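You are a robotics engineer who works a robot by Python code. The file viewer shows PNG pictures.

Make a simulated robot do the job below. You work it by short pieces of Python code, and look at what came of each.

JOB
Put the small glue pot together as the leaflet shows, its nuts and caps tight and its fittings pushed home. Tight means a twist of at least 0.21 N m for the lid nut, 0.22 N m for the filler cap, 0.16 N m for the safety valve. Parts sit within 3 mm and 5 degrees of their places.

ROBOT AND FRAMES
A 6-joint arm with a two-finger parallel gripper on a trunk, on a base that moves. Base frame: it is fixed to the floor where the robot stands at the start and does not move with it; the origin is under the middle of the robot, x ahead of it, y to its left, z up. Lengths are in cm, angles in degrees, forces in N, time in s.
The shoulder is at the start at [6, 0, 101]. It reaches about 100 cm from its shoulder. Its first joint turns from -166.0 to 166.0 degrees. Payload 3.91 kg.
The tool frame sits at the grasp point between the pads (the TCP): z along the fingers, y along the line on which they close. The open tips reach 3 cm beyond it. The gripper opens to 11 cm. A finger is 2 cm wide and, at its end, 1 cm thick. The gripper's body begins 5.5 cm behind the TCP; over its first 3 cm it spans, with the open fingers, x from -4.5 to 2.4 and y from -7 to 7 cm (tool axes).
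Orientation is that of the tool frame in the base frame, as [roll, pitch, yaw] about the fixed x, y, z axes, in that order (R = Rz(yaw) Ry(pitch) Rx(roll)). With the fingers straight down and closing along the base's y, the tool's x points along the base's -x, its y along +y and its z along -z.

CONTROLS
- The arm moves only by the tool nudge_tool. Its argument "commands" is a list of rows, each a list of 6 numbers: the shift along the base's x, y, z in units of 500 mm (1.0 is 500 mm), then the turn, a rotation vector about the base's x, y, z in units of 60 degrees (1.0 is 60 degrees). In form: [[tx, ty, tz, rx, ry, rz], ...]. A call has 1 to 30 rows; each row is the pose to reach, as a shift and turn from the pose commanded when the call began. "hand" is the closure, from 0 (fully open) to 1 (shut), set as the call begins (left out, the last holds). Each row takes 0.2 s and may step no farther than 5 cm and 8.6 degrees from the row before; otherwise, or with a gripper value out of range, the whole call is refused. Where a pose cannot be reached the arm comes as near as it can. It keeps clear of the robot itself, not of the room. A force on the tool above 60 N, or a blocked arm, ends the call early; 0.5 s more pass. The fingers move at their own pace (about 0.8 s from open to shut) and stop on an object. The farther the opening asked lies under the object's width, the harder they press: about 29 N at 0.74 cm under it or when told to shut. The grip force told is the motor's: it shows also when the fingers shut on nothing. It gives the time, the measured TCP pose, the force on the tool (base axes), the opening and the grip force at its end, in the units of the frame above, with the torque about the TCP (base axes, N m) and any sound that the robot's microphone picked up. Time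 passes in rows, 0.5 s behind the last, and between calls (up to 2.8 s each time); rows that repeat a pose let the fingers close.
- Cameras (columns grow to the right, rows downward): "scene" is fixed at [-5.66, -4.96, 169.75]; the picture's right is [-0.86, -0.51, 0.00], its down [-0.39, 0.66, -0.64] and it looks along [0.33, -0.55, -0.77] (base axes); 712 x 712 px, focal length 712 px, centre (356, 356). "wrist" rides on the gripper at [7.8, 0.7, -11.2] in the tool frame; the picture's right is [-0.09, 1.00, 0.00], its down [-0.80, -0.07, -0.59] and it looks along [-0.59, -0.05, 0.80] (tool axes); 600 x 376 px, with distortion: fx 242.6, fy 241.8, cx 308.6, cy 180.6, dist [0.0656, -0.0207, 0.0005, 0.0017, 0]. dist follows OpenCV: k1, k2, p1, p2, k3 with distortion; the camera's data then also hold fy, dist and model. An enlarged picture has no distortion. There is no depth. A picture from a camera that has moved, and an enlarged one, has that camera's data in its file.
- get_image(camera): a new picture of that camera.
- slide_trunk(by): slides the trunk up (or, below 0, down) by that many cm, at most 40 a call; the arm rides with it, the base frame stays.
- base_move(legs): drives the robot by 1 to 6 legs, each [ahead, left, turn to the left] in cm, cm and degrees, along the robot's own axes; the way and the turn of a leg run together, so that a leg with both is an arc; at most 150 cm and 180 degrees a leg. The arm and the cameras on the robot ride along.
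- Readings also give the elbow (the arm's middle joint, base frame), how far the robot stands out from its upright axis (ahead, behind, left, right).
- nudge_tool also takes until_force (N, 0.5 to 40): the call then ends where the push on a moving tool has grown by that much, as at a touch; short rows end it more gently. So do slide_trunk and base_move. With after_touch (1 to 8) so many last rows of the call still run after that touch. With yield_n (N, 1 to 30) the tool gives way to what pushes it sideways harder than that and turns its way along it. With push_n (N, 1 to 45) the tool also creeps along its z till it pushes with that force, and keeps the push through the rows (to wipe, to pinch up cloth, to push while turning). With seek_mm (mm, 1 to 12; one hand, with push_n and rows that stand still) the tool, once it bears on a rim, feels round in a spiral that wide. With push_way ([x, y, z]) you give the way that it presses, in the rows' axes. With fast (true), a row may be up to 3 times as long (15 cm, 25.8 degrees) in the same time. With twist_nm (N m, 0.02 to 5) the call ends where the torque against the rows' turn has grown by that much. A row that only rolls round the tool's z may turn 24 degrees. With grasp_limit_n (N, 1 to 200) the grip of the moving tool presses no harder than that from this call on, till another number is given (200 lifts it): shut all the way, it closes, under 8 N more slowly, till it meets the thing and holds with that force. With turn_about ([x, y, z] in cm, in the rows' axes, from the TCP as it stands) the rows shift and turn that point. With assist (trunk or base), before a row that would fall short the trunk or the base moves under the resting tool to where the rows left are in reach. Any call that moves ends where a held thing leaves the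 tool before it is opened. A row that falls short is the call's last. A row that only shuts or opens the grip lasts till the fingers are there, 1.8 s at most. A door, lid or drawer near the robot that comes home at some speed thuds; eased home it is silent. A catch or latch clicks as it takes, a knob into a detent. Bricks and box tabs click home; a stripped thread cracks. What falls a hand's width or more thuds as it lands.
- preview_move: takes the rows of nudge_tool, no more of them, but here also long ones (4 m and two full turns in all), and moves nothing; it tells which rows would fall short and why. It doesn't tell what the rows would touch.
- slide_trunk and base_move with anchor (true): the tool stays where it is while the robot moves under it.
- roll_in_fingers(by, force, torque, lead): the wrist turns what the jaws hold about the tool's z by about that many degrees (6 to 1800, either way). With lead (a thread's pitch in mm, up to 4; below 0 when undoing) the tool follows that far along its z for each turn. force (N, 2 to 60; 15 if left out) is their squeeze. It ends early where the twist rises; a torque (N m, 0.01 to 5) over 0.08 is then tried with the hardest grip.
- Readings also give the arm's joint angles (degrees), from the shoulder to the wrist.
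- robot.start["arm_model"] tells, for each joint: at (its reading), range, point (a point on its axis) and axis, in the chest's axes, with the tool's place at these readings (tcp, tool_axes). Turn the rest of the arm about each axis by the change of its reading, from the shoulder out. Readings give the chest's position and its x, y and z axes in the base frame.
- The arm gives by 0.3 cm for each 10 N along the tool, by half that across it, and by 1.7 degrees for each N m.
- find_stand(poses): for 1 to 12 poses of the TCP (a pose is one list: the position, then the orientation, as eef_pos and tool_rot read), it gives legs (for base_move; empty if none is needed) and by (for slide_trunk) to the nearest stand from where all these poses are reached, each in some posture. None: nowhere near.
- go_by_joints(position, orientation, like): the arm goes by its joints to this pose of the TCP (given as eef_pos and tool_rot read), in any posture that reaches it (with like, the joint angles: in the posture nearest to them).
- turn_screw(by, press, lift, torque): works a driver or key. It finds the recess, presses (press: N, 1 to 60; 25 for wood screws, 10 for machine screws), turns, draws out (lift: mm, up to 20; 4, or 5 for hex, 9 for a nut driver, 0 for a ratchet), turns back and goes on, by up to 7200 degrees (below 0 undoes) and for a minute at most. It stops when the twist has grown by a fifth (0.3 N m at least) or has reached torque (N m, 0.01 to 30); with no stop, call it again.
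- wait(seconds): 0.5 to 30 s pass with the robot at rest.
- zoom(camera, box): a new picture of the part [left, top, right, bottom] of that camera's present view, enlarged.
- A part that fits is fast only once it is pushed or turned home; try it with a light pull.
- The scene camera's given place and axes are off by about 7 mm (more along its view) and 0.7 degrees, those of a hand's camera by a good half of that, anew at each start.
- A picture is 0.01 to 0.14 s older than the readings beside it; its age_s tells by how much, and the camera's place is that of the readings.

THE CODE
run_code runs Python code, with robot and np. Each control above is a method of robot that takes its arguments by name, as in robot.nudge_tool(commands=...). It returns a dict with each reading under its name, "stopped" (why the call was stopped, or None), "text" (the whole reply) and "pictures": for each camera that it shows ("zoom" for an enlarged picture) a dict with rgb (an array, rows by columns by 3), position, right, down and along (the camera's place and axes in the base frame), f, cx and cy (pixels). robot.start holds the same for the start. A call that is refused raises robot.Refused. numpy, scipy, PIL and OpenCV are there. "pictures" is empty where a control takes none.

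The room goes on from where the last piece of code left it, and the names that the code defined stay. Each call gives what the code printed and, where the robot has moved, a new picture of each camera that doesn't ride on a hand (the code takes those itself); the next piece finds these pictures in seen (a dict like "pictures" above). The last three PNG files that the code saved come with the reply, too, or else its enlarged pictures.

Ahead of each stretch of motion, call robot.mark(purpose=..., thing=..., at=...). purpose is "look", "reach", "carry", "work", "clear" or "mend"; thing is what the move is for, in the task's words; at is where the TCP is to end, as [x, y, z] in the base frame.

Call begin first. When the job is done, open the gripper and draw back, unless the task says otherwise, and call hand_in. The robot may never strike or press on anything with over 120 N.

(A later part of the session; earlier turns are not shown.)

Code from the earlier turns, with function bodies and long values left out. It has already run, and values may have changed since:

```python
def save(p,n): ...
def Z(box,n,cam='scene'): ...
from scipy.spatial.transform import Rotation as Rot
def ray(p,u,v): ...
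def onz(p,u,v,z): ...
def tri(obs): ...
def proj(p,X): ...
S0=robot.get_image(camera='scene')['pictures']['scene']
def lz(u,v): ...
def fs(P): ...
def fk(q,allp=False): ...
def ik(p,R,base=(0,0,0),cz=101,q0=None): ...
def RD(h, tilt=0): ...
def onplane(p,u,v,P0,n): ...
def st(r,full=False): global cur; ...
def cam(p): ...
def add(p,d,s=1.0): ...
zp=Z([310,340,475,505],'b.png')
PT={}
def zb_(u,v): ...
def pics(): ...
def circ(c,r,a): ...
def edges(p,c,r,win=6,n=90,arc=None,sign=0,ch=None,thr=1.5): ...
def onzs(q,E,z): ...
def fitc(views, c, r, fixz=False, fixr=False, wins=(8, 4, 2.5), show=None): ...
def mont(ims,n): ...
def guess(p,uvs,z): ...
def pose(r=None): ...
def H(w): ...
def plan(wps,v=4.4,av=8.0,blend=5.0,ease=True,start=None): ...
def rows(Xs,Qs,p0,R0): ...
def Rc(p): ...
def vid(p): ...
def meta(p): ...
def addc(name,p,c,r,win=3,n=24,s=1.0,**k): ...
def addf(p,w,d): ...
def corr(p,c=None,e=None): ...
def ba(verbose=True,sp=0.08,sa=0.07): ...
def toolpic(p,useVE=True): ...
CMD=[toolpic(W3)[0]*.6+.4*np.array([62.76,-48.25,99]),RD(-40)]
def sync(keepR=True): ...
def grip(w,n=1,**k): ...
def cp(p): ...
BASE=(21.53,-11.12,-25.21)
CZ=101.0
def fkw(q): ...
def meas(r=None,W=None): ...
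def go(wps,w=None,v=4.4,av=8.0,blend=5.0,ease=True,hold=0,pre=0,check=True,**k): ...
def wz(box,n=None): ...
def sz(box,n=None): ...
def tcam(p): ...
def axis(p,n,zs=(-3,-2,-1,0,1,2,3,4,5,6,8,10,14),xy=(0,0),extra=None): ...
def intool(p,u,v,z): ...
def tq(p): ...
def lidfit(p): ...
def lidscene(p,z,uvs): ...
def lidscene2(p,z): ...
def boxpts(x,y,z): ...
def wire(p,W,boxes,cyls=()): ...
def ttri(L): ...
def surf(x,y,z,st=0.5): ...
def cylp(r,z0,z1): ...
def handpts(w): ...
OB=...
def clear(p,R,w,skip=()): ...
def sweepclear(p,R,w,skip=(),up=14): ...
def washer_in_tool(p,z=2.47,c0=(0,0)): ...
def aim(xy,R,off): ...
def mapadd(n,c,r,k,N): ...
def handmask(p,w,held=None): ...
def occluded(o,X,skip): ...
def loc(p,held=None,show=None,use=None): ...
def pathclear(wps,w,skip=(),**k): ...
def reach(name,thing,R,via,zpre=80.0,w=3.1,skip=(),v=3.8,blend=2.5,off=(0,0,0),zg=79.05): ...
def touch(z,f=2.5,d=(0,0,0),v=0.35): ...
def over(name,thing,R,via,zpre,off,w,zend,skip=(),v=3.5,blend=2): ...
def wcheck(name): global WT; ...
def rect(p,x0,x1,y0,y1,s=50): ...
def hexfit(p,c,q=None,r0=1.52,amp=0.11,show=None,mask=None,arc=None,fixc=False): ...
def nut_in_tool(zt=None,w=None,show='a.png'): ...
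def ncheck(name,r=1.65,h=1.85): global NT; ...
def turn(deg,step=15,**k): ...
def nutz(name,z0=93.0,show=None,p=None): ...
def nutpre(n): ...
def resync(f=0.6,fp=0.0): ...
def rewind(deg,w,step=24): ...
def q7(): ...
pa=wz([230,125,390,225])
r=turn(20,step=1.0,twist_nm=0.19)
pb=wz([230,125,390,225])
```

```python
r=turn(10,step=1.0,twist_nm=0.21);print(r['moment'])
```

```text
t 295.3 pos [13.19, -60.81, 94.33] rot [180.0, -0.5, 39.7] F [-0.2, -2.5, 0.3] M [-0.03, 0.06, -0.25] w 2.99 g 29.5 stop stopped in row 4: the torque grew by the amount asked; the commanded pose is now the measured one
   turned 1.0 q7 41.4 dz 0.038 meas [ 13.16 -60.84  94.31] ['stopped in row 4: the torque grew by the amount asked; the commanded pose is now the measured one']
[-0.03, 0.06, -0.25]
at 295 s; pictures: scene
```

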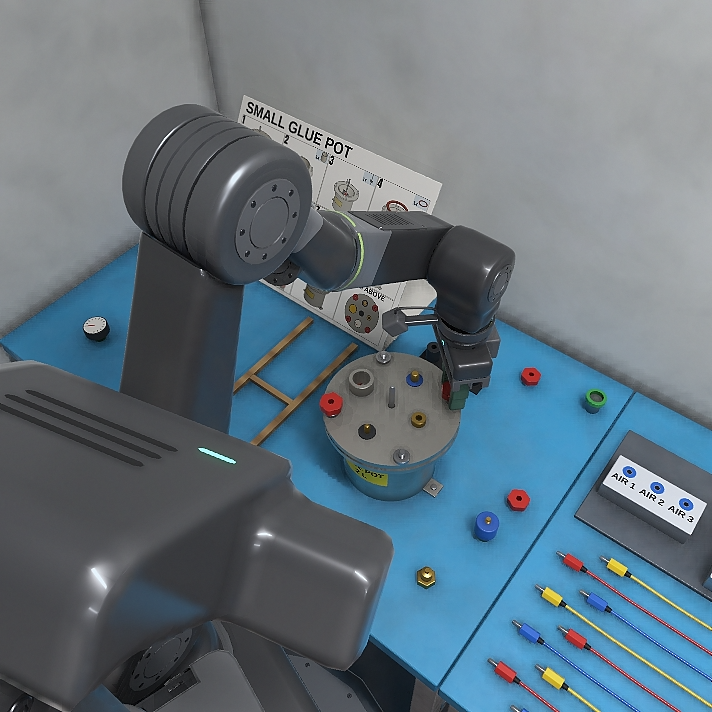

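```python
robot.mark(purpose='clear',thing='lid nut',at=[13.2,-60.8,98])
grip(4.3);resync(0.8,0.6);print(CMD[0],Rot.from_matrix(CMD[1]).as_euler('xyz',degrees=True))
OB['studmm']=(PT['s_mm'][:2],1.6,90,92.75)
R=RD(-36.1);c=CMD[0].copy();ERR=np.array([0.0,0.0,0]);R0=CMD[1].copy()
print(sweepclear(np.r_[PT['nutD'][:2],79.3],R,4.3,skip=('nutD',)))
reach('nutD','lid nut',R,lambda T:[(c+[0,0,4.5],RD(-128)),([T[0]+1,T[1]-.5,98],RD(-80)),([T[0],T[1],88],RD(-42))],skip=('studmm','nutD'),blend=[1.5,4,3],v=3.6,zpre=82.3,w=4.3,zg=79.3)
d=nutpre('nutD')
```

```text
t 296.1 pos [13.15, -60.84, 94.24] rot [180.0, -0.5, 40.1] F [0.0, 0.1, -0.6] M [0.03, 0.04, -0.01] w 4.3 g 0.1 stop None
[ 13.14 -60.81  94.34] [-180.     -0.4    39.88]
(1.34, 'reg')
clearance ((1.67, 'reg'), 15)
t 299.8 pos [0.04, -58.47, 82.23] rot [179.7, 0.1, 144.6] F [0.0, 0.9, 0.1] M [0.03, 0.01, -0.04] w 4.3 g 0.3 stop None
   cmd [  0.22 -58.52  82.3 ] meas [  0.06 -58.6   82.18] err [-0.17 -0.08 -0.12] [ 0.19 -0.26  0.7 ]
hex [  0.25 -58.43] lobe at 24.0 r 1.498 0.075
offset [0.03 0.09 0.  ]
at 300 s; pictures: scene, a.png
```

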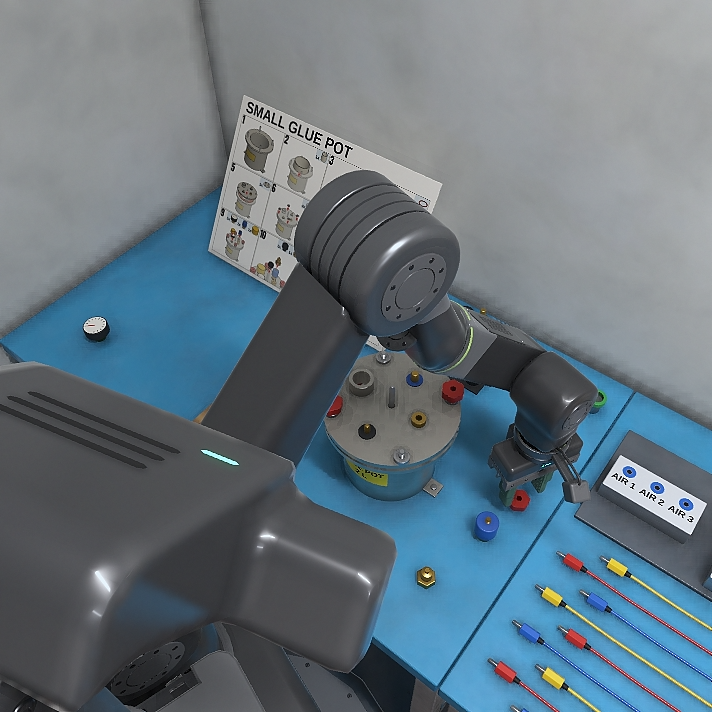

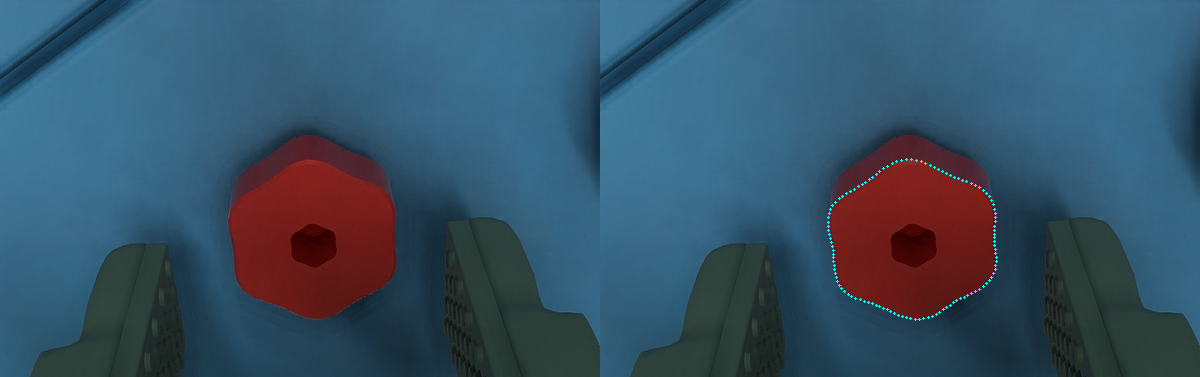

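```python
da=Rot.from_matrix(pose()[1]@CMD[1].T).as_rotvec();CMD[1]=Rot.from_rotvec(da*[.4,.4,.9]).as_matrix()@CMD[1]
c=CMD[0]+d*0.5
go([(np.r_[c[:2],81],R),(np.r_[c[:2],79.3],R)],v=1.3,blend=.4)
print(nut_in_tool())
grip(0)
NT=nut_in_tool();print(NT);del OB['nutD']
R=RD(67);c=CMD[0].copy();ERR=np.array([0.05,-0.03,0])
print(ik(np.r_[PT['s_mp'][:2],95],R,BASE,CZ))
over('s_mp','lid nut',R,lambda T:[(c+[0,0,10],RD(-15)),([T[0]-9,T[1]-4,99],RD(35)),([T[0],T[1],98.5],R)],95.6,NT,3.1,94.5,blend=[4,3,1.5],v=3.3)
e=ncheck('s_mp')
```

```text
t 301.1 pos [0.22, -58.54, 79.35] rot [179.9, 0.0, 143.7] F [0.1, -0.2, 0.2] M [0.02, 0.0, 0.0] w 4.3 g 0.1 stop None
   cmd [  0.24 -58.47  79.3 ] meas [  0.22 -58.54  79.27] err [-0.02 -0.07 -0.03] [ 0.08 -0.06 -0.2 ]
circle [0.122, -58.463, 77.932, 0.409] n [90] med 0.86
[ 0.1  -0.06  1.37]
t 302.3 pos [0.23, -58.54, 79.38] rot [-180.0, -0.1, 143.6] F [0.1, 0.6, 0.9] M [-0.01, -0.01, 0.0] w 3.07 g 29.2 stop None
circle [0.207, -58.443, 77.863, 0.413] n [90] med 0.94
[0.04 0.01 1.44]
(array([  73.66,   23.59,    0.  ,  106.36,   -0.01,   50.1 , -165.87]), np.float64(2.1983471993893104e-14))
clearance ((1.41, 'studmp'), 15)
t 306.0 pos [14.54, -49.2, 95.57] rot [-179.9, 0.3, -113.1] F [-0.8, -0.7, -0.6] M [-0.02, -0.02, -0.01] w 3.07 g 28.8 stop None
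   cmd [ 14.79 -49.1   95.6 ] meas [ 14.57 -49.22  95.6 ] err [-0.22 -0.12 -0.  ] [ 0.24 -0.21 -0.1 ]
circle [14.766, -49.133, 94.163, 0.404] n [90] med 0.81
loc [ 14.7  -49.24  95.55] rot [ 0. -0. -0.] vs meas [ 0.14 -0.02 -0.05] {'lid': 23, 'neck': 13, 'boss': 28, 'blue': 8, 'black': 24} med 0.007
nut in tool [0.04 0.01 1.44] nut bottom-stud [-0.12 -0.1   0.54]
at 306 s; pictures: scene, a.png, b.png
```

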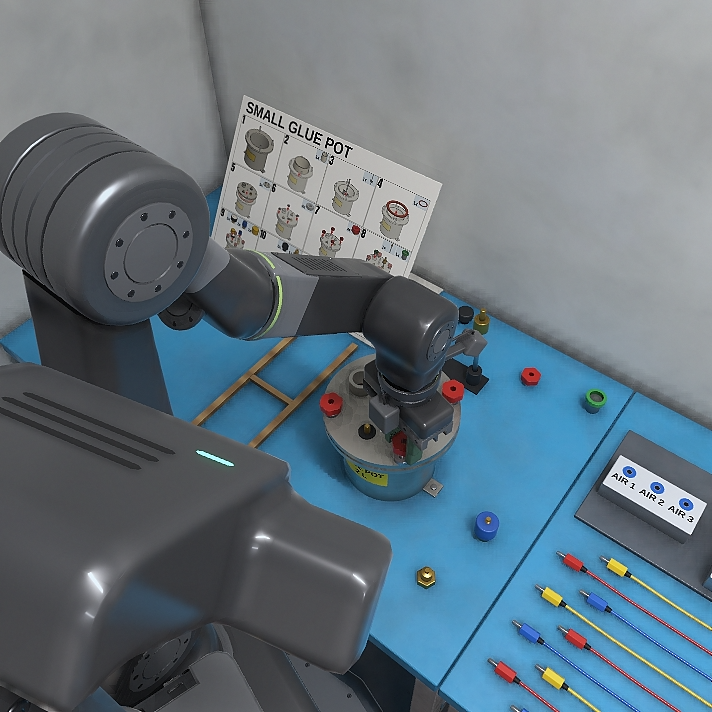

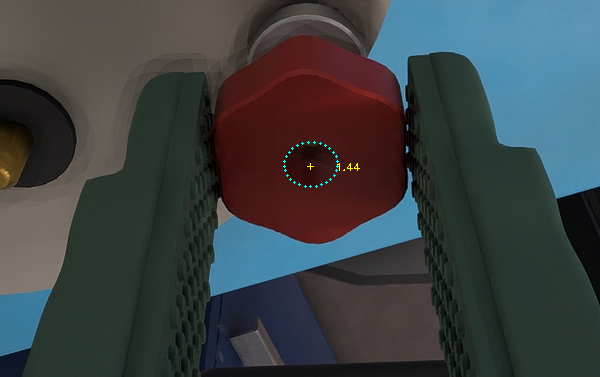

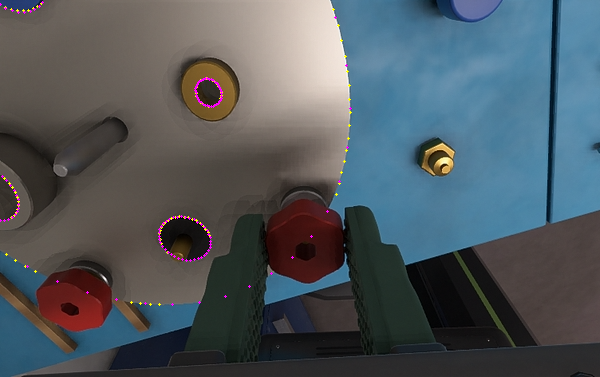

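```python
touch(93.9,f=4,v=.3,d=-0.7*e*[1,1,0])
e=ncheck('s_mp');z0=nutz('s_mp',93.08)
```

```text
t 307.6 pos [14.77, -48.98, 94.55] rot [-179.8, 0.5, -113.2] F [-0.2, 1.0, -1.7] M [0.01, -0.01, 0.0] w 3.07 g 29.0 stop stopped in row 5: the force on the tool changed by as much as was asked; the commanded pose now lies on the row's line, as far along as the tool got
   cmd [ 14.87 -49.03  94.55] meas [ 14.75 -49.07  94.55] err [-0.12 -0.04  0.  ] [ 0.38 -0.38 -0.2 ]
circle [14.834, -49.061, 93.113, 0.398] n [72] med 1.0
loc [ 14.83 -49.16  94.52] rot [-0.    0.01 -0.01] vs meas [ 0.08 -0.09 -0.03] {'lid': 21, 'boss': 28, 'blue': 4, 'black': 22} med 0.008
nut in tool [0.04 0.02 1.44] nut bottom-stud [-0.   -0.01 -0.49]
circle [14.789, -49.185, 93.08, 0.41] n [63] med 1.6
   nut top z 93.092 side [-0.03 -0.01]
at 308 s; pictures: scene, a.png, b.png
```

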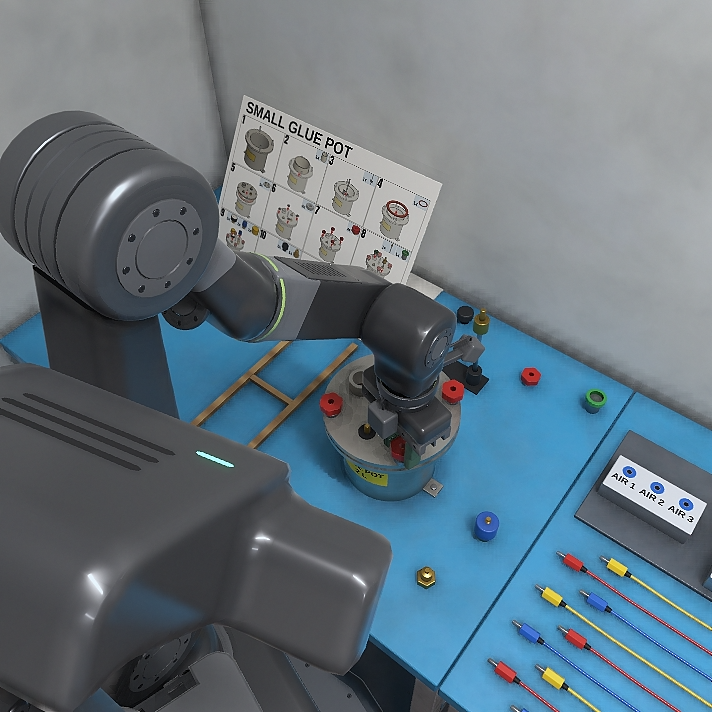

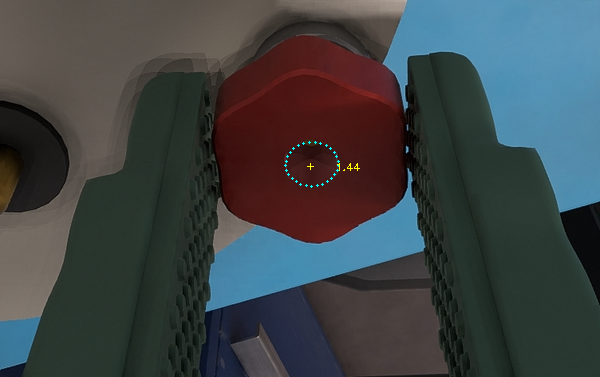

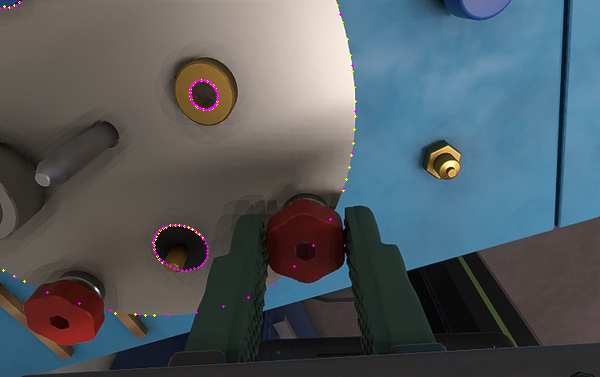

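```python
def rundown(name):
    robot.mark(purpose='work',thing='lid nut: screw it down',at=[*PT[name][:2],94.3])
    r=turn(168-q7(),step=20,push_n=4,twist_nm=0.15);z=nutz(name,92.97,show='c.png')
    for zz in (92.86,92.75):
        if r['stopped'] is not None or abs(z-zz-0.115)>0.06: print('check!');return
        rewind(q7()+167,4.1);grip(0)
        r=turn(168-q7(),step=23,twist_nm=0.15);z=nutz(name,zz,show='c.png')
rundown('s_mp')
```

```text
t 311.5 pos [14.73, -48.98, 94.41] rot [180.0, 0.1, -87.1] F [-2.4, 0.1, 3.2] M [-0.01, 0.02, 0.02] w 3.07 g 28.9 stop None
   turned 334.3 q7 168.3 dz -0.077 meas [ 14.71 -49.08  94.47] []
circle [14.814, -49.182, 92.97, 0.41] n [71] med 0.97
   nut top z 92.994 side [-0.01 -0.  ]
t 315.9 pos [14.69, -49.06, 94.35] rot [-180.0, 0.3, -111.6] F [-0.6, 0.9, 0.7] M [0.0, 0.01, -0.05] w 4.07 g 0.1 stop None
t 316.6 pos [14.76, -48.98, 94.37] rot [-179.8, 0.3, -112.1] F [1.6, 0.0, 0.1] M [0.01, -0.03, 0.0] w 3.07 g 29.2 stop None
t 320.1 pos [14.72, -49.03, 94.17] rot [-179.9, 0.0, -87.3] F [-4.7, -1.2, 0.3] M [-0.04, -0.01, 0.04] w 3.07 g 29.2 stop None
   turned 335.6 q7 168.6 dz -0.183 meas [ 14.72 -49.12  94.16] []
circle [14.744, -49.044, 92.86, 0.3] n [90] med 0.86
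   nut top z 92.639 side [-0.01 -0.01]
check!
at 320 s; pictures: scene, c.png
```

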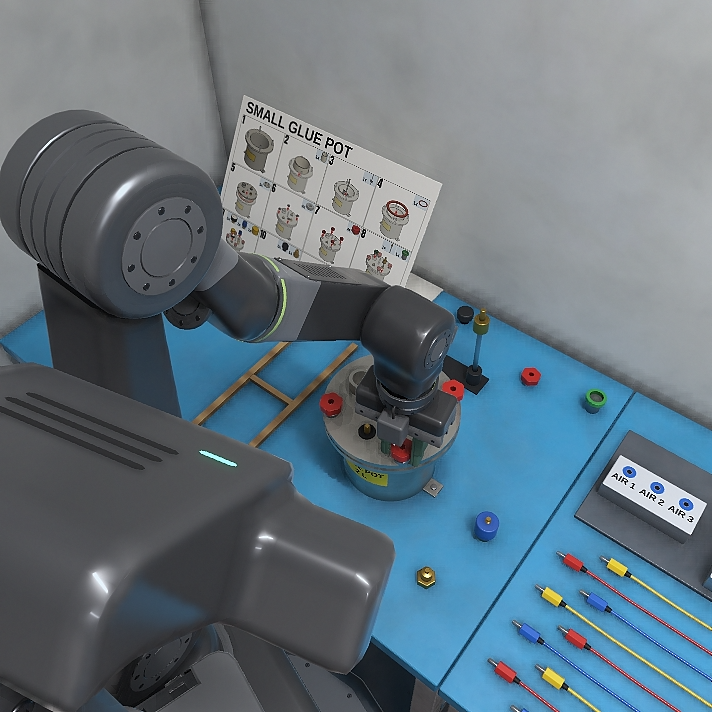

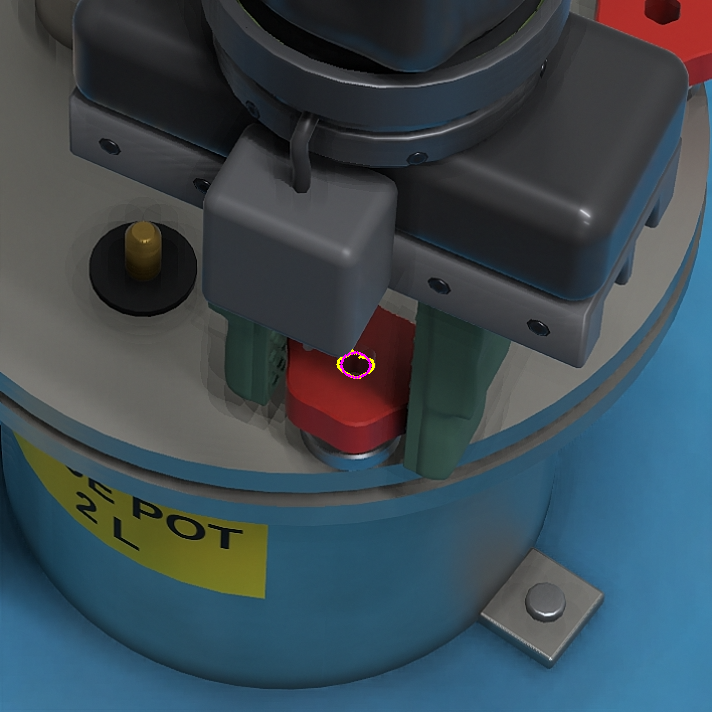

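```python
def nutz(name,z0=93.0,show=None,p=None):
    u,v=proj(corr(S0),np.r_[PT[name][:2],93])[0];p=p or sz([u-59,v-59,u+59,v+59]);q=corr(p)
    best=[]
    for arc in ((30,210),):
        E=edges(p,np.r_[PT[name][:2]+[-.02,-.01],z0],0.41,6,60,arc=arc,sign=1,ch=[1,0,0])
        zs=np.arange(z0-.4,z0+.4,.005);c=[np.log1p(((np.linalg.norm(onzs(q,E,z)[:,:2]-PT[name][:2]-[-.02,-.01],axis=1)-.41)/.04)**2).sum() for z in zs];z=zs[np.argmin(c)]
    if show: save(p,show)
    print('   nut top z',round(z,3),len(E));return z
print('others');nutz('s_pp',92.7);nutz('s_mm',92.7)
z=nutz('s_mp',92.86)
if abs(z-92.87)<0.06:
    rewind(q7()+167,4.1);grip(0)
    r=turn(168-q7(),step=23,twist_nm=0.15);z=nutz('s_mp',92.75,show='c.png')
```

```text
others
   nut top z 92.705 60
   nut top z 92.71 60
   nut top z 92.845 60
t 324.4 pos [15.0, -48.94, 94.36] rot [-180.0, 0.2, -111.1] F [-0.1, 0.4, 0.7] M [-0.01, 0.0, 0.0] w 4.1 g 0.0 stop None
t 325.1 pos [14.82, -48.83, 94.38] rot [179.8, 0.4, -111.1] F [-5.0, 2.7, 1.0] M [0.01, 0.0, -0.06] w 3.01 g 28.9 stop None
t 328.6 pos [14.68, -48.87, 94.32] rot [179.8, 0.2, -86.9] F [-3.8, 5.2, -0.6] M [0.11, 0.17, 0.0] w 3.01 g 29.1 stop None
   turned 335.7 q7 168.3 dz -0.127 meas [ 14.75 -48.95  94.23] []
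   nut top z 92.725 60
at 329 s; pictures: scene, c.png
```

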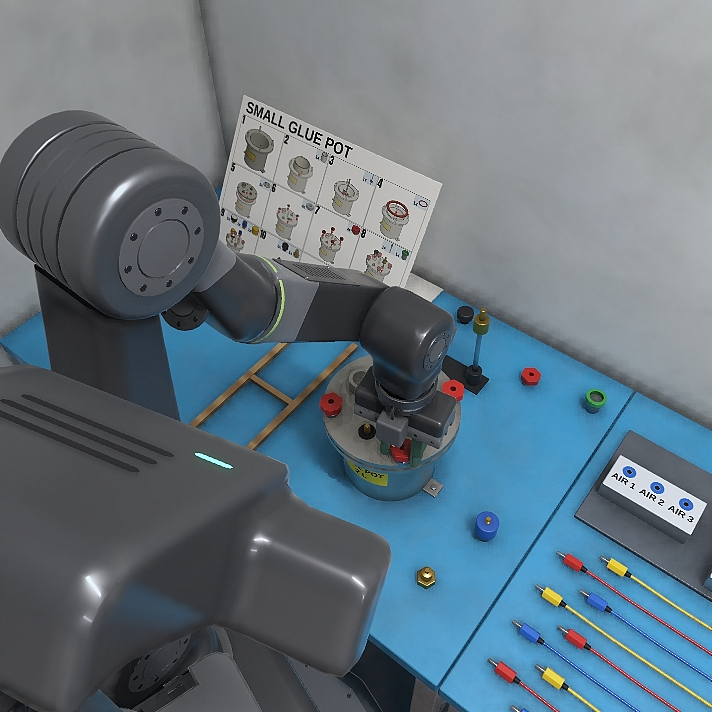

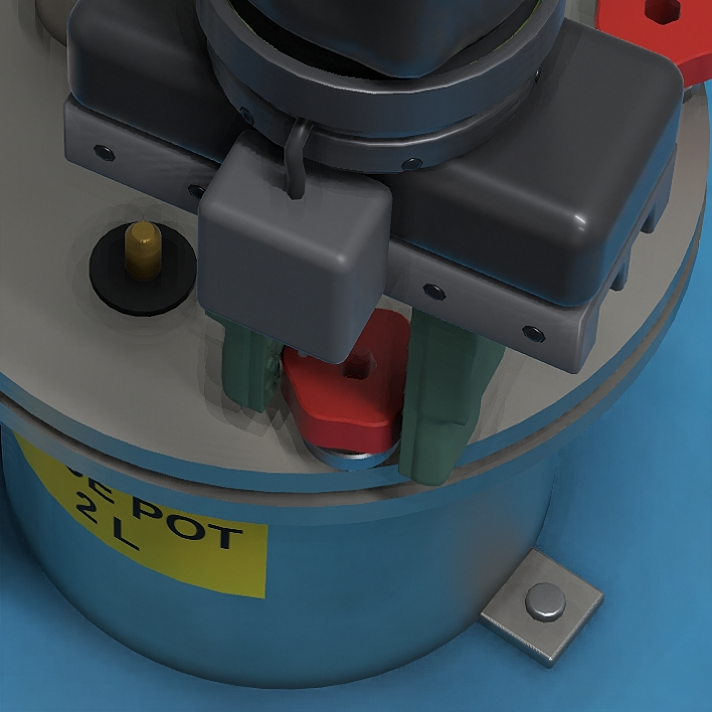

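```python
def turnlist(steps,**k):
    a=np.cumsum(steps);h0=q7()
    r=robot.nudge_tool(commands=[[0,0,0,0,0,-x/60] for x in a],**k);st(r)
    done=q7()-h0;CMD[1]=Rot.from_euler('z',-(a[-1] if r['stopped'] is None else done),degrees=True).as_matrix()@CMD[1]
    known=('time','eef_pos','tool_rot','ft_force','moment','gripper_width','grasp_force','joint angles','elbow','joints allow','trunk travel','robot x','stands out','chest')
    print('   turned',round(done,1),'q7',q7(),[l for l in r['text'].split('\n') if not l.startswith(known)]);return r
robot.mark(purpose='work',thing='lid nut: tighten it',at=[*PT['s_mp'][:2],94.3])
rewind(160,4.1);r=grip(0);b=r['moment'][2]
pa=wz([230,125,390,225])
r=turnlist([6]*7+[2.8]*23,twist_nm=round(0.31-0.7*b,3))
pb=wz([230,125,390,225]);mont([pa,pb],'a.png')
```

```text
t 331.7 pos [14.68, -48.94, 94.21] rot [-180.0, -0.3, 73.3] F [-0.2, -0.6, 0.3] M [0.01, 0.02, -0.01] w 4.12 g 0.2 stop None
t 332.4 pos [14.72, -48.97, 94.26] rot [-180.0, -0.3, 73.3] F [0.6, -0.7, 0.7] M [-0.01, -0.06, -0.01] w 3.06 g 29.4 stop None
t 339.6 pos [14.72, -49.02, 94.28] rot [-179.9, -0.1, -22.5] F [-0.8, -1.0, 0.2] M [0.31, 0.04, -0.06] w 3.05 g 28.8 stop stopped in row 27: the torque grew by the amount asked; the commanded pose is now the measured one
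   turned 95.8 q7 103.5 ['stopped in row 27: the torque grew by the amount asked; the commanded pose is now the measured one']
at 340 s; pictures: scene, a.png
```

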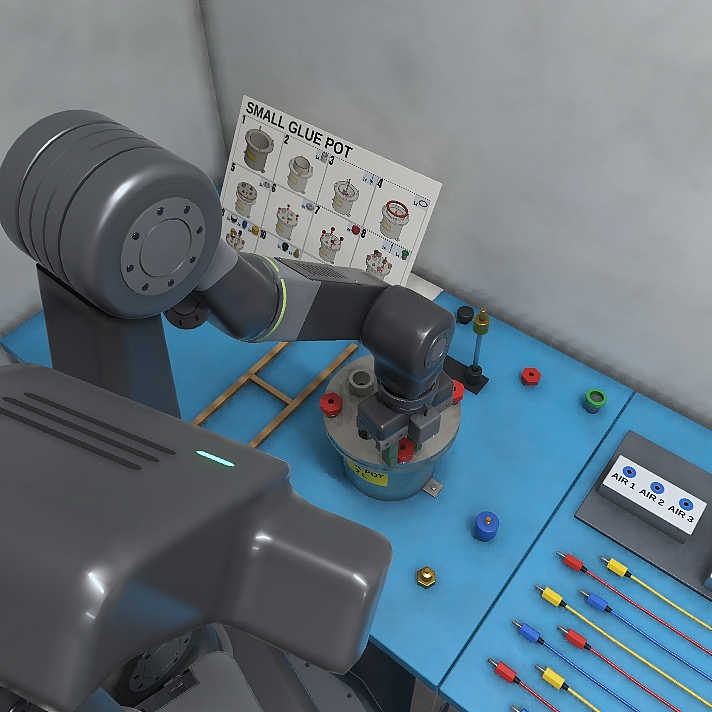

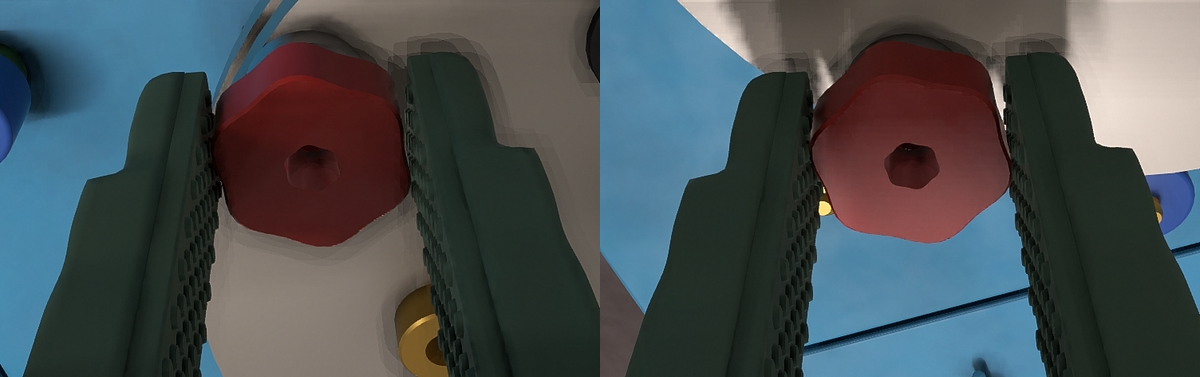

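```python
robot.mark(purpose='clear',thing='lid nut',at=[14.8,-49.1,98])
grip(4.3);resync(0.8,0.6);print(CMD[0],Rot.from_matrix(CMD[1]).as_euler('xyz',degrees=True))
OB['studmp']=(PT['s_mp'][:2],1.6,90,92.75)
for h in (32.1,-27.9,-87.9): print(h,sweepclear(np.r_[PT['nutB'][:2],79.3],RD(h),4.3,skip=('nutB',)))
R=RD(-27.9);c=CMD[0].copy();ERR=np.array([0.0,0.0,0])
reach('nutB','lid nut',R,lambda T:[(c+[0,0,5],RD(-190)),([8,-66,100],RD(-105)),([T[0],T[1],97],RD(-40)),([T[0],T[1],89],R)],skip=('studmp','nutB'),blend=[1.5,5,3,2],v=3.8,zpre=82.3,w=4.3,zg=79.3)
d=nutpre('nutB')
```

```text
t 340.4 pos [14.73, -48.98, 94.31] rot [-179.8, 0.0, -21.9] F [-0.2, -0.5, 0.1] M [0.03, -0.03, 0.0] w 4.31 g 0.0 stop None
[ 14.78 -49.02  94.36] [-179.84    0.    -21.98]
32.1 (1.41, 'wall')
-27.9 (2.48, 'diphead')
-87.9 (2.3, 'diphead')
clearance ((2.34, 'boss'), 0)
t 345.9 pos [7.04, -80.42, 82.11] rot [179.5, -0.4, 152.1] F [-0.2, 0.5, 0.9] M [-0.01, 0.03, 0.0] w 4.31 g 0.1 stop None
   cmd [  7.13 -80.59  82.3 ] meas [  7.03 -80.55  82.17] err [-0.1   0.04 -0.13] [ 0.63  0.12 -0.  ]
hex [  7.23 -80.61] lobe at 32.2 r 1.499 0.075
offset [ 0.1  -0.02  0.  ]
at 346 s; pictures: scene, a.png
```

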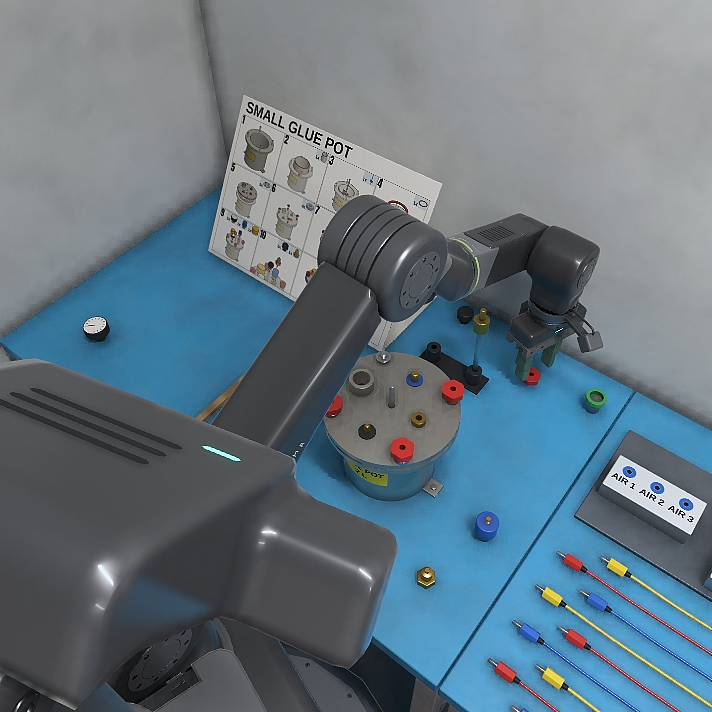

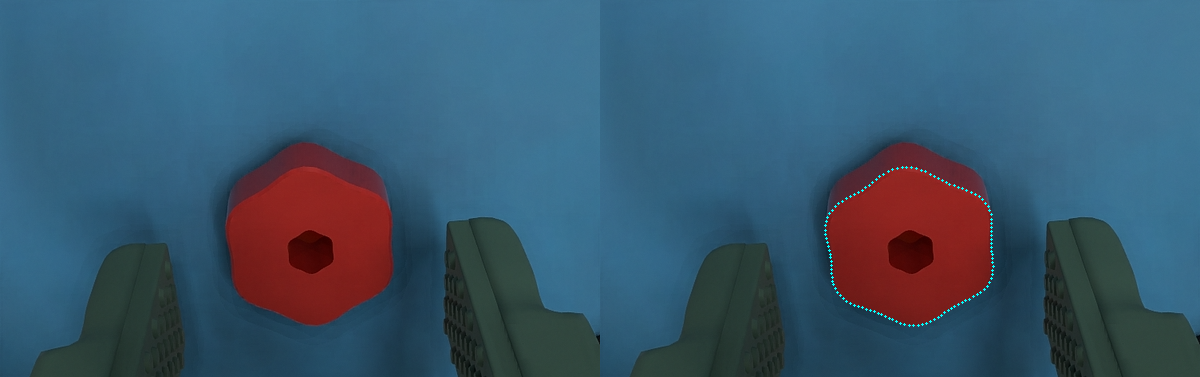

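```python
da=Rot.from_matrix(pose()[1]@CMD[1].T).as_rotvec();CMD[1]=Rot.from_rotvec(da*[.45,.4,.9]).as_matrix()@CMD[1]
c=CMD[0]+d*0.5
go([(np.r_[c[:2],81],R),(np.r_[c[:2],79.3],R)],v=1.3,blend=.4)
print(nut_in_tool())
grip(0)
NT=nut_in_tool();print(NT);del OB['nutB']
R=RD(80);c=CMD[0].copy();ERR=np.array([0.05,-0.05,0]);R0=CMD[1].copy()
print(ik(np.r_[PT['s_pm'][:2],95],R,BASE,CZ))
over('s_pm','lid nut',R,lambda T:[(c+[0,0,9],R0),([c[0]+.5,c[1]+2,100],RD(-5)),([T[0],T[1],99.5],R)],95.7,NT,3.1,94.5,blend=[2,3.5,1.5],v=3.5)
e=ncheck('s_pm')
```

```text
t 347.1 pos [7.27, -80.7, 79.2] rot [-180.0, -0.2, 152.1] F [1.4, -0.6, 0.5] M [-0.01, 0.0, -0.02] w 4.31 g 0.0 stop None
   cmd [  7.18 -80.6   79.3 ] meas [  7.32 -80.74  79.12] err [ 0.14 -0.14 -0.18] [ 0.09  0.18 -0.  ]
circle [6.947, -80.439, 78.08, 0.41] n [90] med 0.93
[0.28 0.03 1.22]
t 348.1 pos [7.25, -80.7, 79.24] rot [179.8, -0.3, 152.1] F [0.5, -0.5, 0.2] M [0.01, -0.01, -0.01] w 3.08 g 29.3 stop None
circle [7.078, -80.531, 77.996, 0.416] n [90] med 0.89
[0.12 0.01 1.3 ]
(array([  59.52,   35.18,    0.  ,   87.34,    0.01,   57.52, -164.73]), np.float64(1.9964815958837946e-14))
clearance ((1.48, 'studpm'), 19)
t 352.4 pos [24.8, -62.15, 95.77] rot [-179.8, -0.2, -100.1] F [-1.1, -1.1, -0.1] M [-0.02, 0.01, -0.02] w 3.08 g 29.0 stop None
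   cmd [ 24.9  -62.18  95.7 ] meas [ 24.86 -62.17  95.69] err [-0.03  0.01 -0.01] [-0.23 -0.16 -0.1 ]
circle [24.863, -62.3, 94.396, 0.408] n [90] med 0.93
loc [ 24.93 -62.27  95.61] rot [ 0.01  0.02 -0.  ] vs meas [ 0.06 -0.09 -0.07] {'lid': 29, 'neck': 17, 'boss': 28, 'blue': 33} med 0.01
nut in tool [0.12 0.01 1.3 ] nut bottom-stud [-0.02 -0.04  0.74]
at 352 s; pictures: scene, a.png, b.png
```

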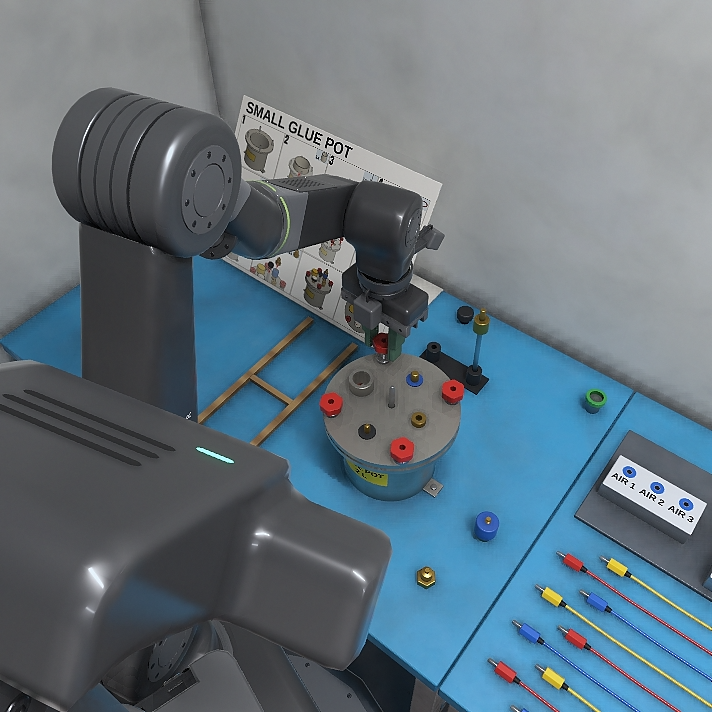

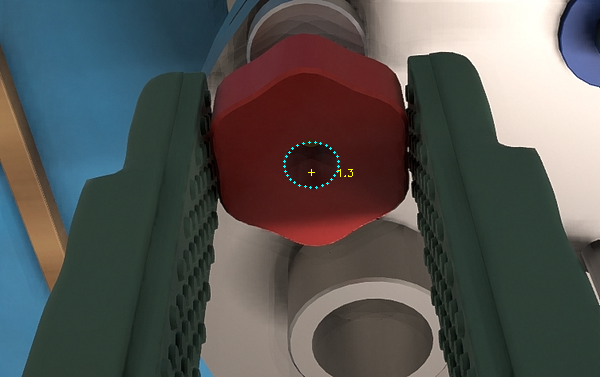

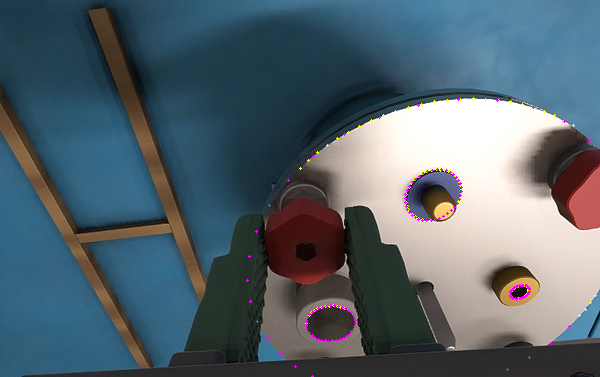

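```python
touch(93.8,f=4,v=.3,d=(0.01,0.02,0))
e=ncheck('s_pm');z0=nutz('s_pm',93.08)
```

```text
t 353.7 pos [24.96, -62.12, 94.88] rot [-179.8, -0.2, -100.1] F [0.6, -0.8, -0.5] M [0.04, 0.01, -0.02] w 3.08 g 29.0 stop stopped in row 4: the force on the tool changed by as much as was asked; the commanded pose now lies on the row's line, as far along as the tool got
   cmd [ 24.91 -62.16  94.92] meas [ 24.97 -62.16  94.92] err [0.07 0.01 0.  ] [-0.23 -0.16 -0.1 ]
circle [24.874, -62.278, 93.615, 0.405] n [90] med 0.87
loc [ 24.98 -62.25  94.89] rot [ 0.    0.01 -0.  ] vs meas [ 0.01 -0.1  -0.03] {'lid': 26, 'neck': 13, 'boss': 28, 'blue': 32} med 0.011
nut in tool [0.12 0.01 1.3 ] nut bottom-stud [ 0.04 -0.02  0.01]
   nut top z 92.86 19
at 354 s; pictures: scene, a.png, b.png
```

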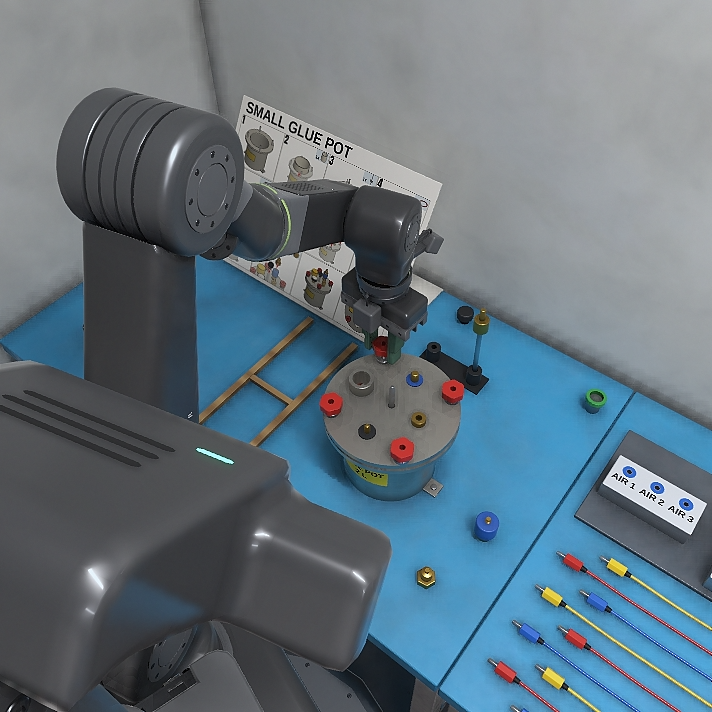

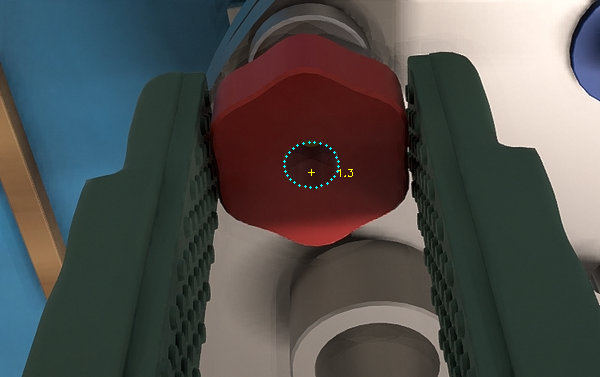

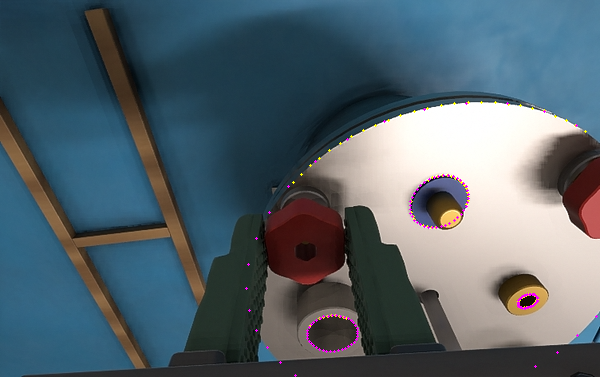

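```python
u,v=proj(corr(S0),np.r_[PT['s_pm'][:2],93])[0];p=sz([u-59,v-59,u+59,v+59])
x=fitc([(p,dict(sign=1,ch=[1,0,0]))],np.r_[PT['s_pm'][:2],93.58],0.41,fixz=True,wins=(8,5,4),show='c.png');print(x[:3]-PT['s_pm'])
print(onz(corr(zp),316,54,91.72)-PT['s_pm'],onz(corr(zp),614,229,91.72)-PT['s_mm'],onz(corr(zp),92,286,91.72)-PT['s_pp'],onz(corr(zp),397,481,91.72)-PT['s_mp'])
```

```text
circle [24.995, -62.393, 93.58, 0.382] n [90] med 0.73
[ 0.08 -0.04  1.86]
[ 0.02  0.01 -0.  ] [-0. -0.  0.] [-0.04  0.06  0.01] [ 0.   -0.01 -0.  ]
at 354 s; pictures: c.png
```

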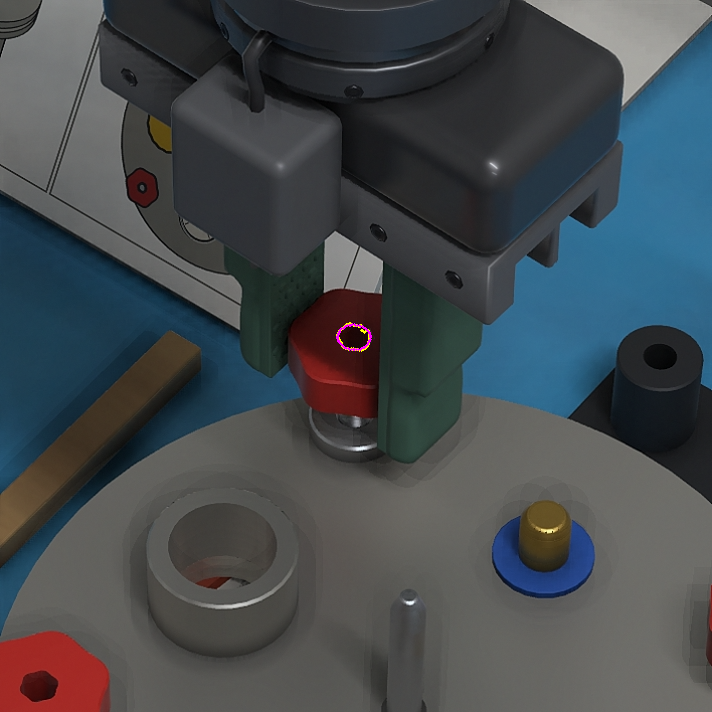

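```python
robot.mark(purpose='mend',thing='lid nut',at=[24.9,-62.2,94.4])
c=CMD[0]+[-0.06,0.04,0]
go([c+[0,0,0.05],np.r_[c[:2],93.8]],v=.25,blend=.02,ease=False,until_force=4)
e=ncheck('s_pm');z0=nutz('s_pm',93.08)
```

```text
t 355.1 pos [24.85, -62.06, 94.46] rot [-179.8, -0.2, -100.1] F [3.0, 1.6, -1.0] M [-0.01, 0.0, -0.01] w 3.08 g 29.2 stop stopped in row 4: the force on the tool changed by as much as was asked; the commanded pose now lies on the row's line, as far along as the tool got
   cmd [ 24.85 -62.12  94.44] meas [ 24.84 -62.13  94.44] err [-0.01 -0.    0.  ] [-0.23 -0.16 -0.1 ]
circle [24.819, -62.245, 93.133, 0.405] n [84] med 0.98
loc [ 24.91 -62.19  94.35] rot [-0.    0.    0.01] vs meas [ 0.08 -0.07 -0.09] {'lid': 26, 'neck': 11, 'boss': 28, 'blue': 32} med 0.01
nut in tool [0.12 0.01 1.3 ] nut bottom-stud [-0.03  0.03 -0.53]
   nut top z 93.06 60
at 355 s; pictures: scene, a.png, b.png
```

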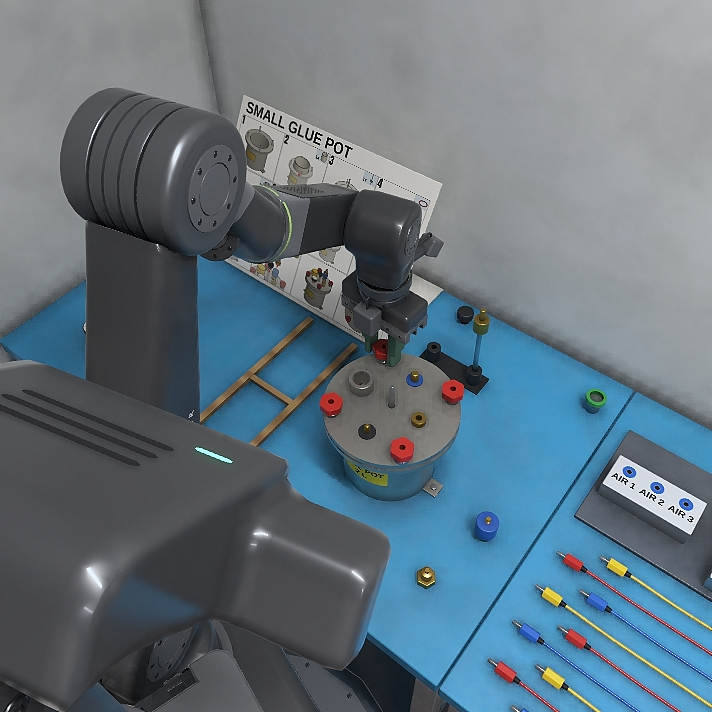

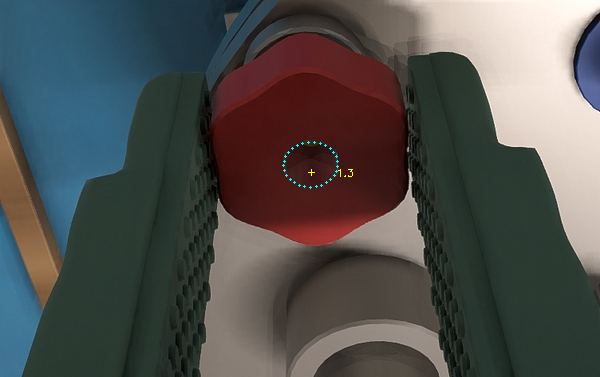

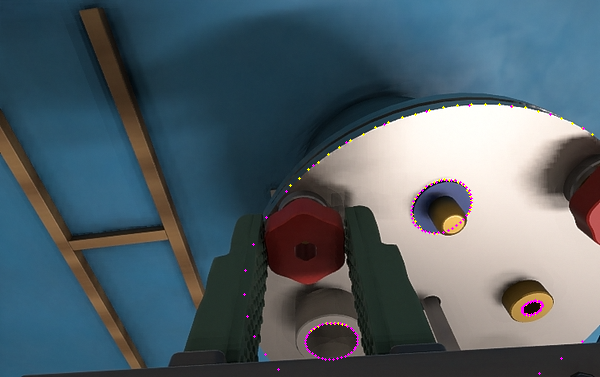

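```python
rundown('s_pm')
```

```text
t 359.1 pos [24.8, -62.03, 94.29] rot [179.9, 0.1, -72.8] F [1.1, -0.7, 2.0] M [0.02, 0.01, 0.02] w 3.08 g 29.5 stop None
   turned 332.8 q7 168.1 dz -0.172 meas [ 24.82 -62.13  94.27] []
   nut top z 92.94 60
t 363.5 pos [24.72, -61.99, 94.34] rot [-179.8, -0.3, -97.6] F [1.2, 0.8, 0.8] M [-0.03, 0.02, -0.01] w 4.07 g 0.0 stop None
t 364.2 pos [24.78, -62.18, 94.23] rot [-179.6, -0.4, -97.4] F [4.3, -2.6, -1.3] M [-0.05, -0.12, 0.01] w 3.05 g 29.0 stop None
t 367.6 pos [24.83, -62.11, 94.05] rot [-179.9, 0.0, -72.9] F [1.5, -3.8, -0.4] M [-0.05, 0.04, 0.03] w 3.06 g 29.7 stop None
   turned 335.8 q7 168.2 dz -0.117 meas [ 24.81 -62.17  94.06] []
   nut top z 92.825 60
t 371.7 pos [24.89, -62.08, 94.11] rot [-179.9, -0.2, -98.0] F [0.4, -0.3, -0.3] M [0.0, -0.01, -0.01] w 4.06 g 0.0 stop None
t 372.2 pos [24.86, -62.1, 94.04] rot [-179.9, -0.1, -98.0] F [3.3, -0.8, -0.5] M [-0.05, -0.08, 0.05] w 3.01 g 29.1 stop None
t 375.7 pos [24.8, -62.17, 93.98] rot [-179.8, -0.1, -73.0] F [-0.9, -1.7, 0.3] M [-0.05, 0.02, 0.04] w 3.01 g 28.6 stop None
   turned 335.1 q7 168.2 dz -0.069 meas [ 24.8  -62.23  94.  ] []
   nut top z 92.71 60
at 376 s; pictures: scene, c.png
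```

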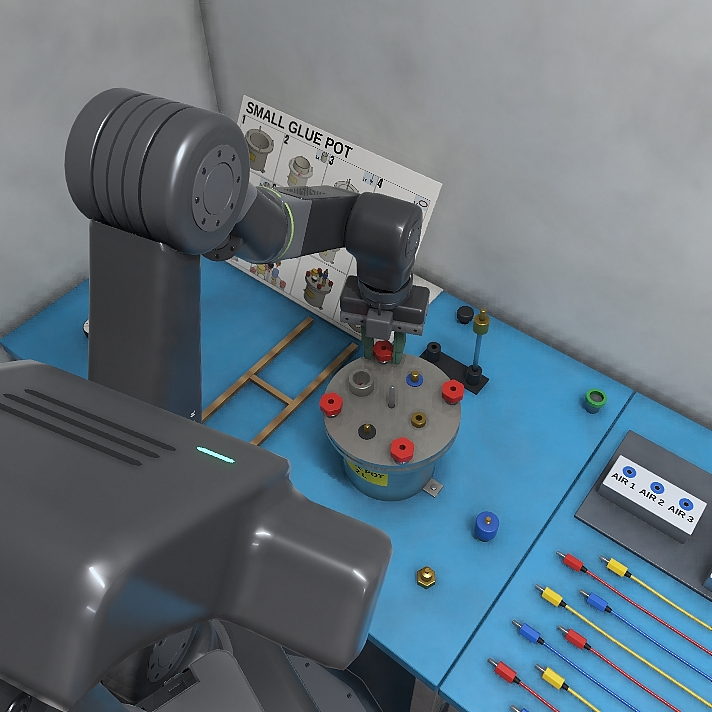

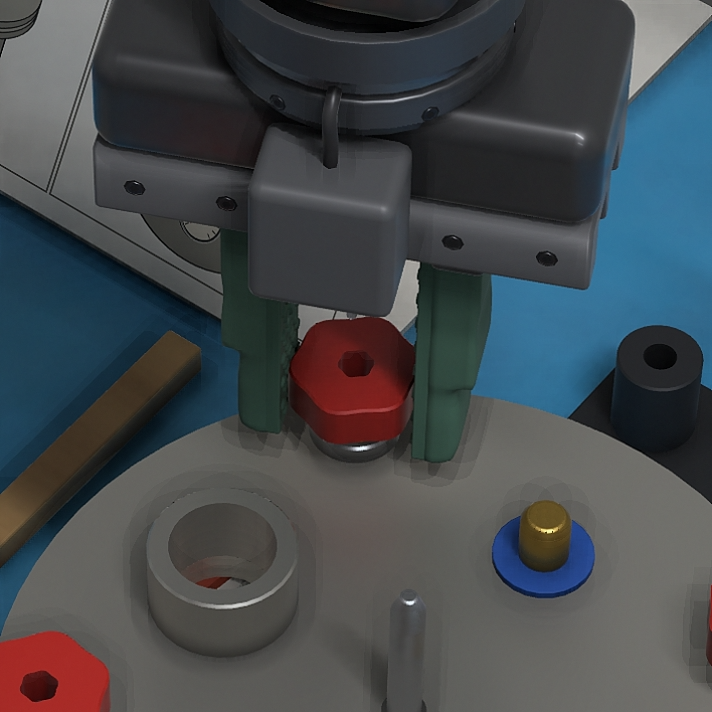

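```python
robot.mark(purpose='work',thing='lid nut: tighten it',at=[*PT['s_pm'][:2],94.1])
rewind(215,4.1);r=grip(0);b=r['moment'][2]
pa=wz([230,125,390,225])
r=turnlist([6]*7+[2.8]*23,twist_nm=round(0.31-0.7*b,3))
pb=wz([230,125,390,225]);mont([pa,pb],'a.png')
```

```text
t 378.6 pos [24.91, -62.12, 93.9] rot [179.9, -0.1, 142.5] F [0.4, 0.7, -0.3] M [-0.03, 0.0, -0.02] w 4.12 g 0.1 stop None
t 379.3 pos [24.78, -62.19, 94.04] rot [179.9, -0.1, 142.0] F [-1.1, -1.2, 0.0] M [0.0, 0.04, -0.01] w 3.01 g 29.3 stop None
t 386.4 pos [24.84, -62.22, 94.1] rot [179.9, 0.0, 47.5] F [-1.4, -1.7, -0.4] M [-0.18, -0.13, -0.28] w 3.01 g 29.1 stop stopped in row 27: the torque grew by the amount asked; the commanded pose is now the measured one
   turned 94.7 q7 48.0 ['stopped in row 27: the torque grew by the amount asked; the commanded pose is now the measured one']
at 386 s; pictures: scene, a.png
```

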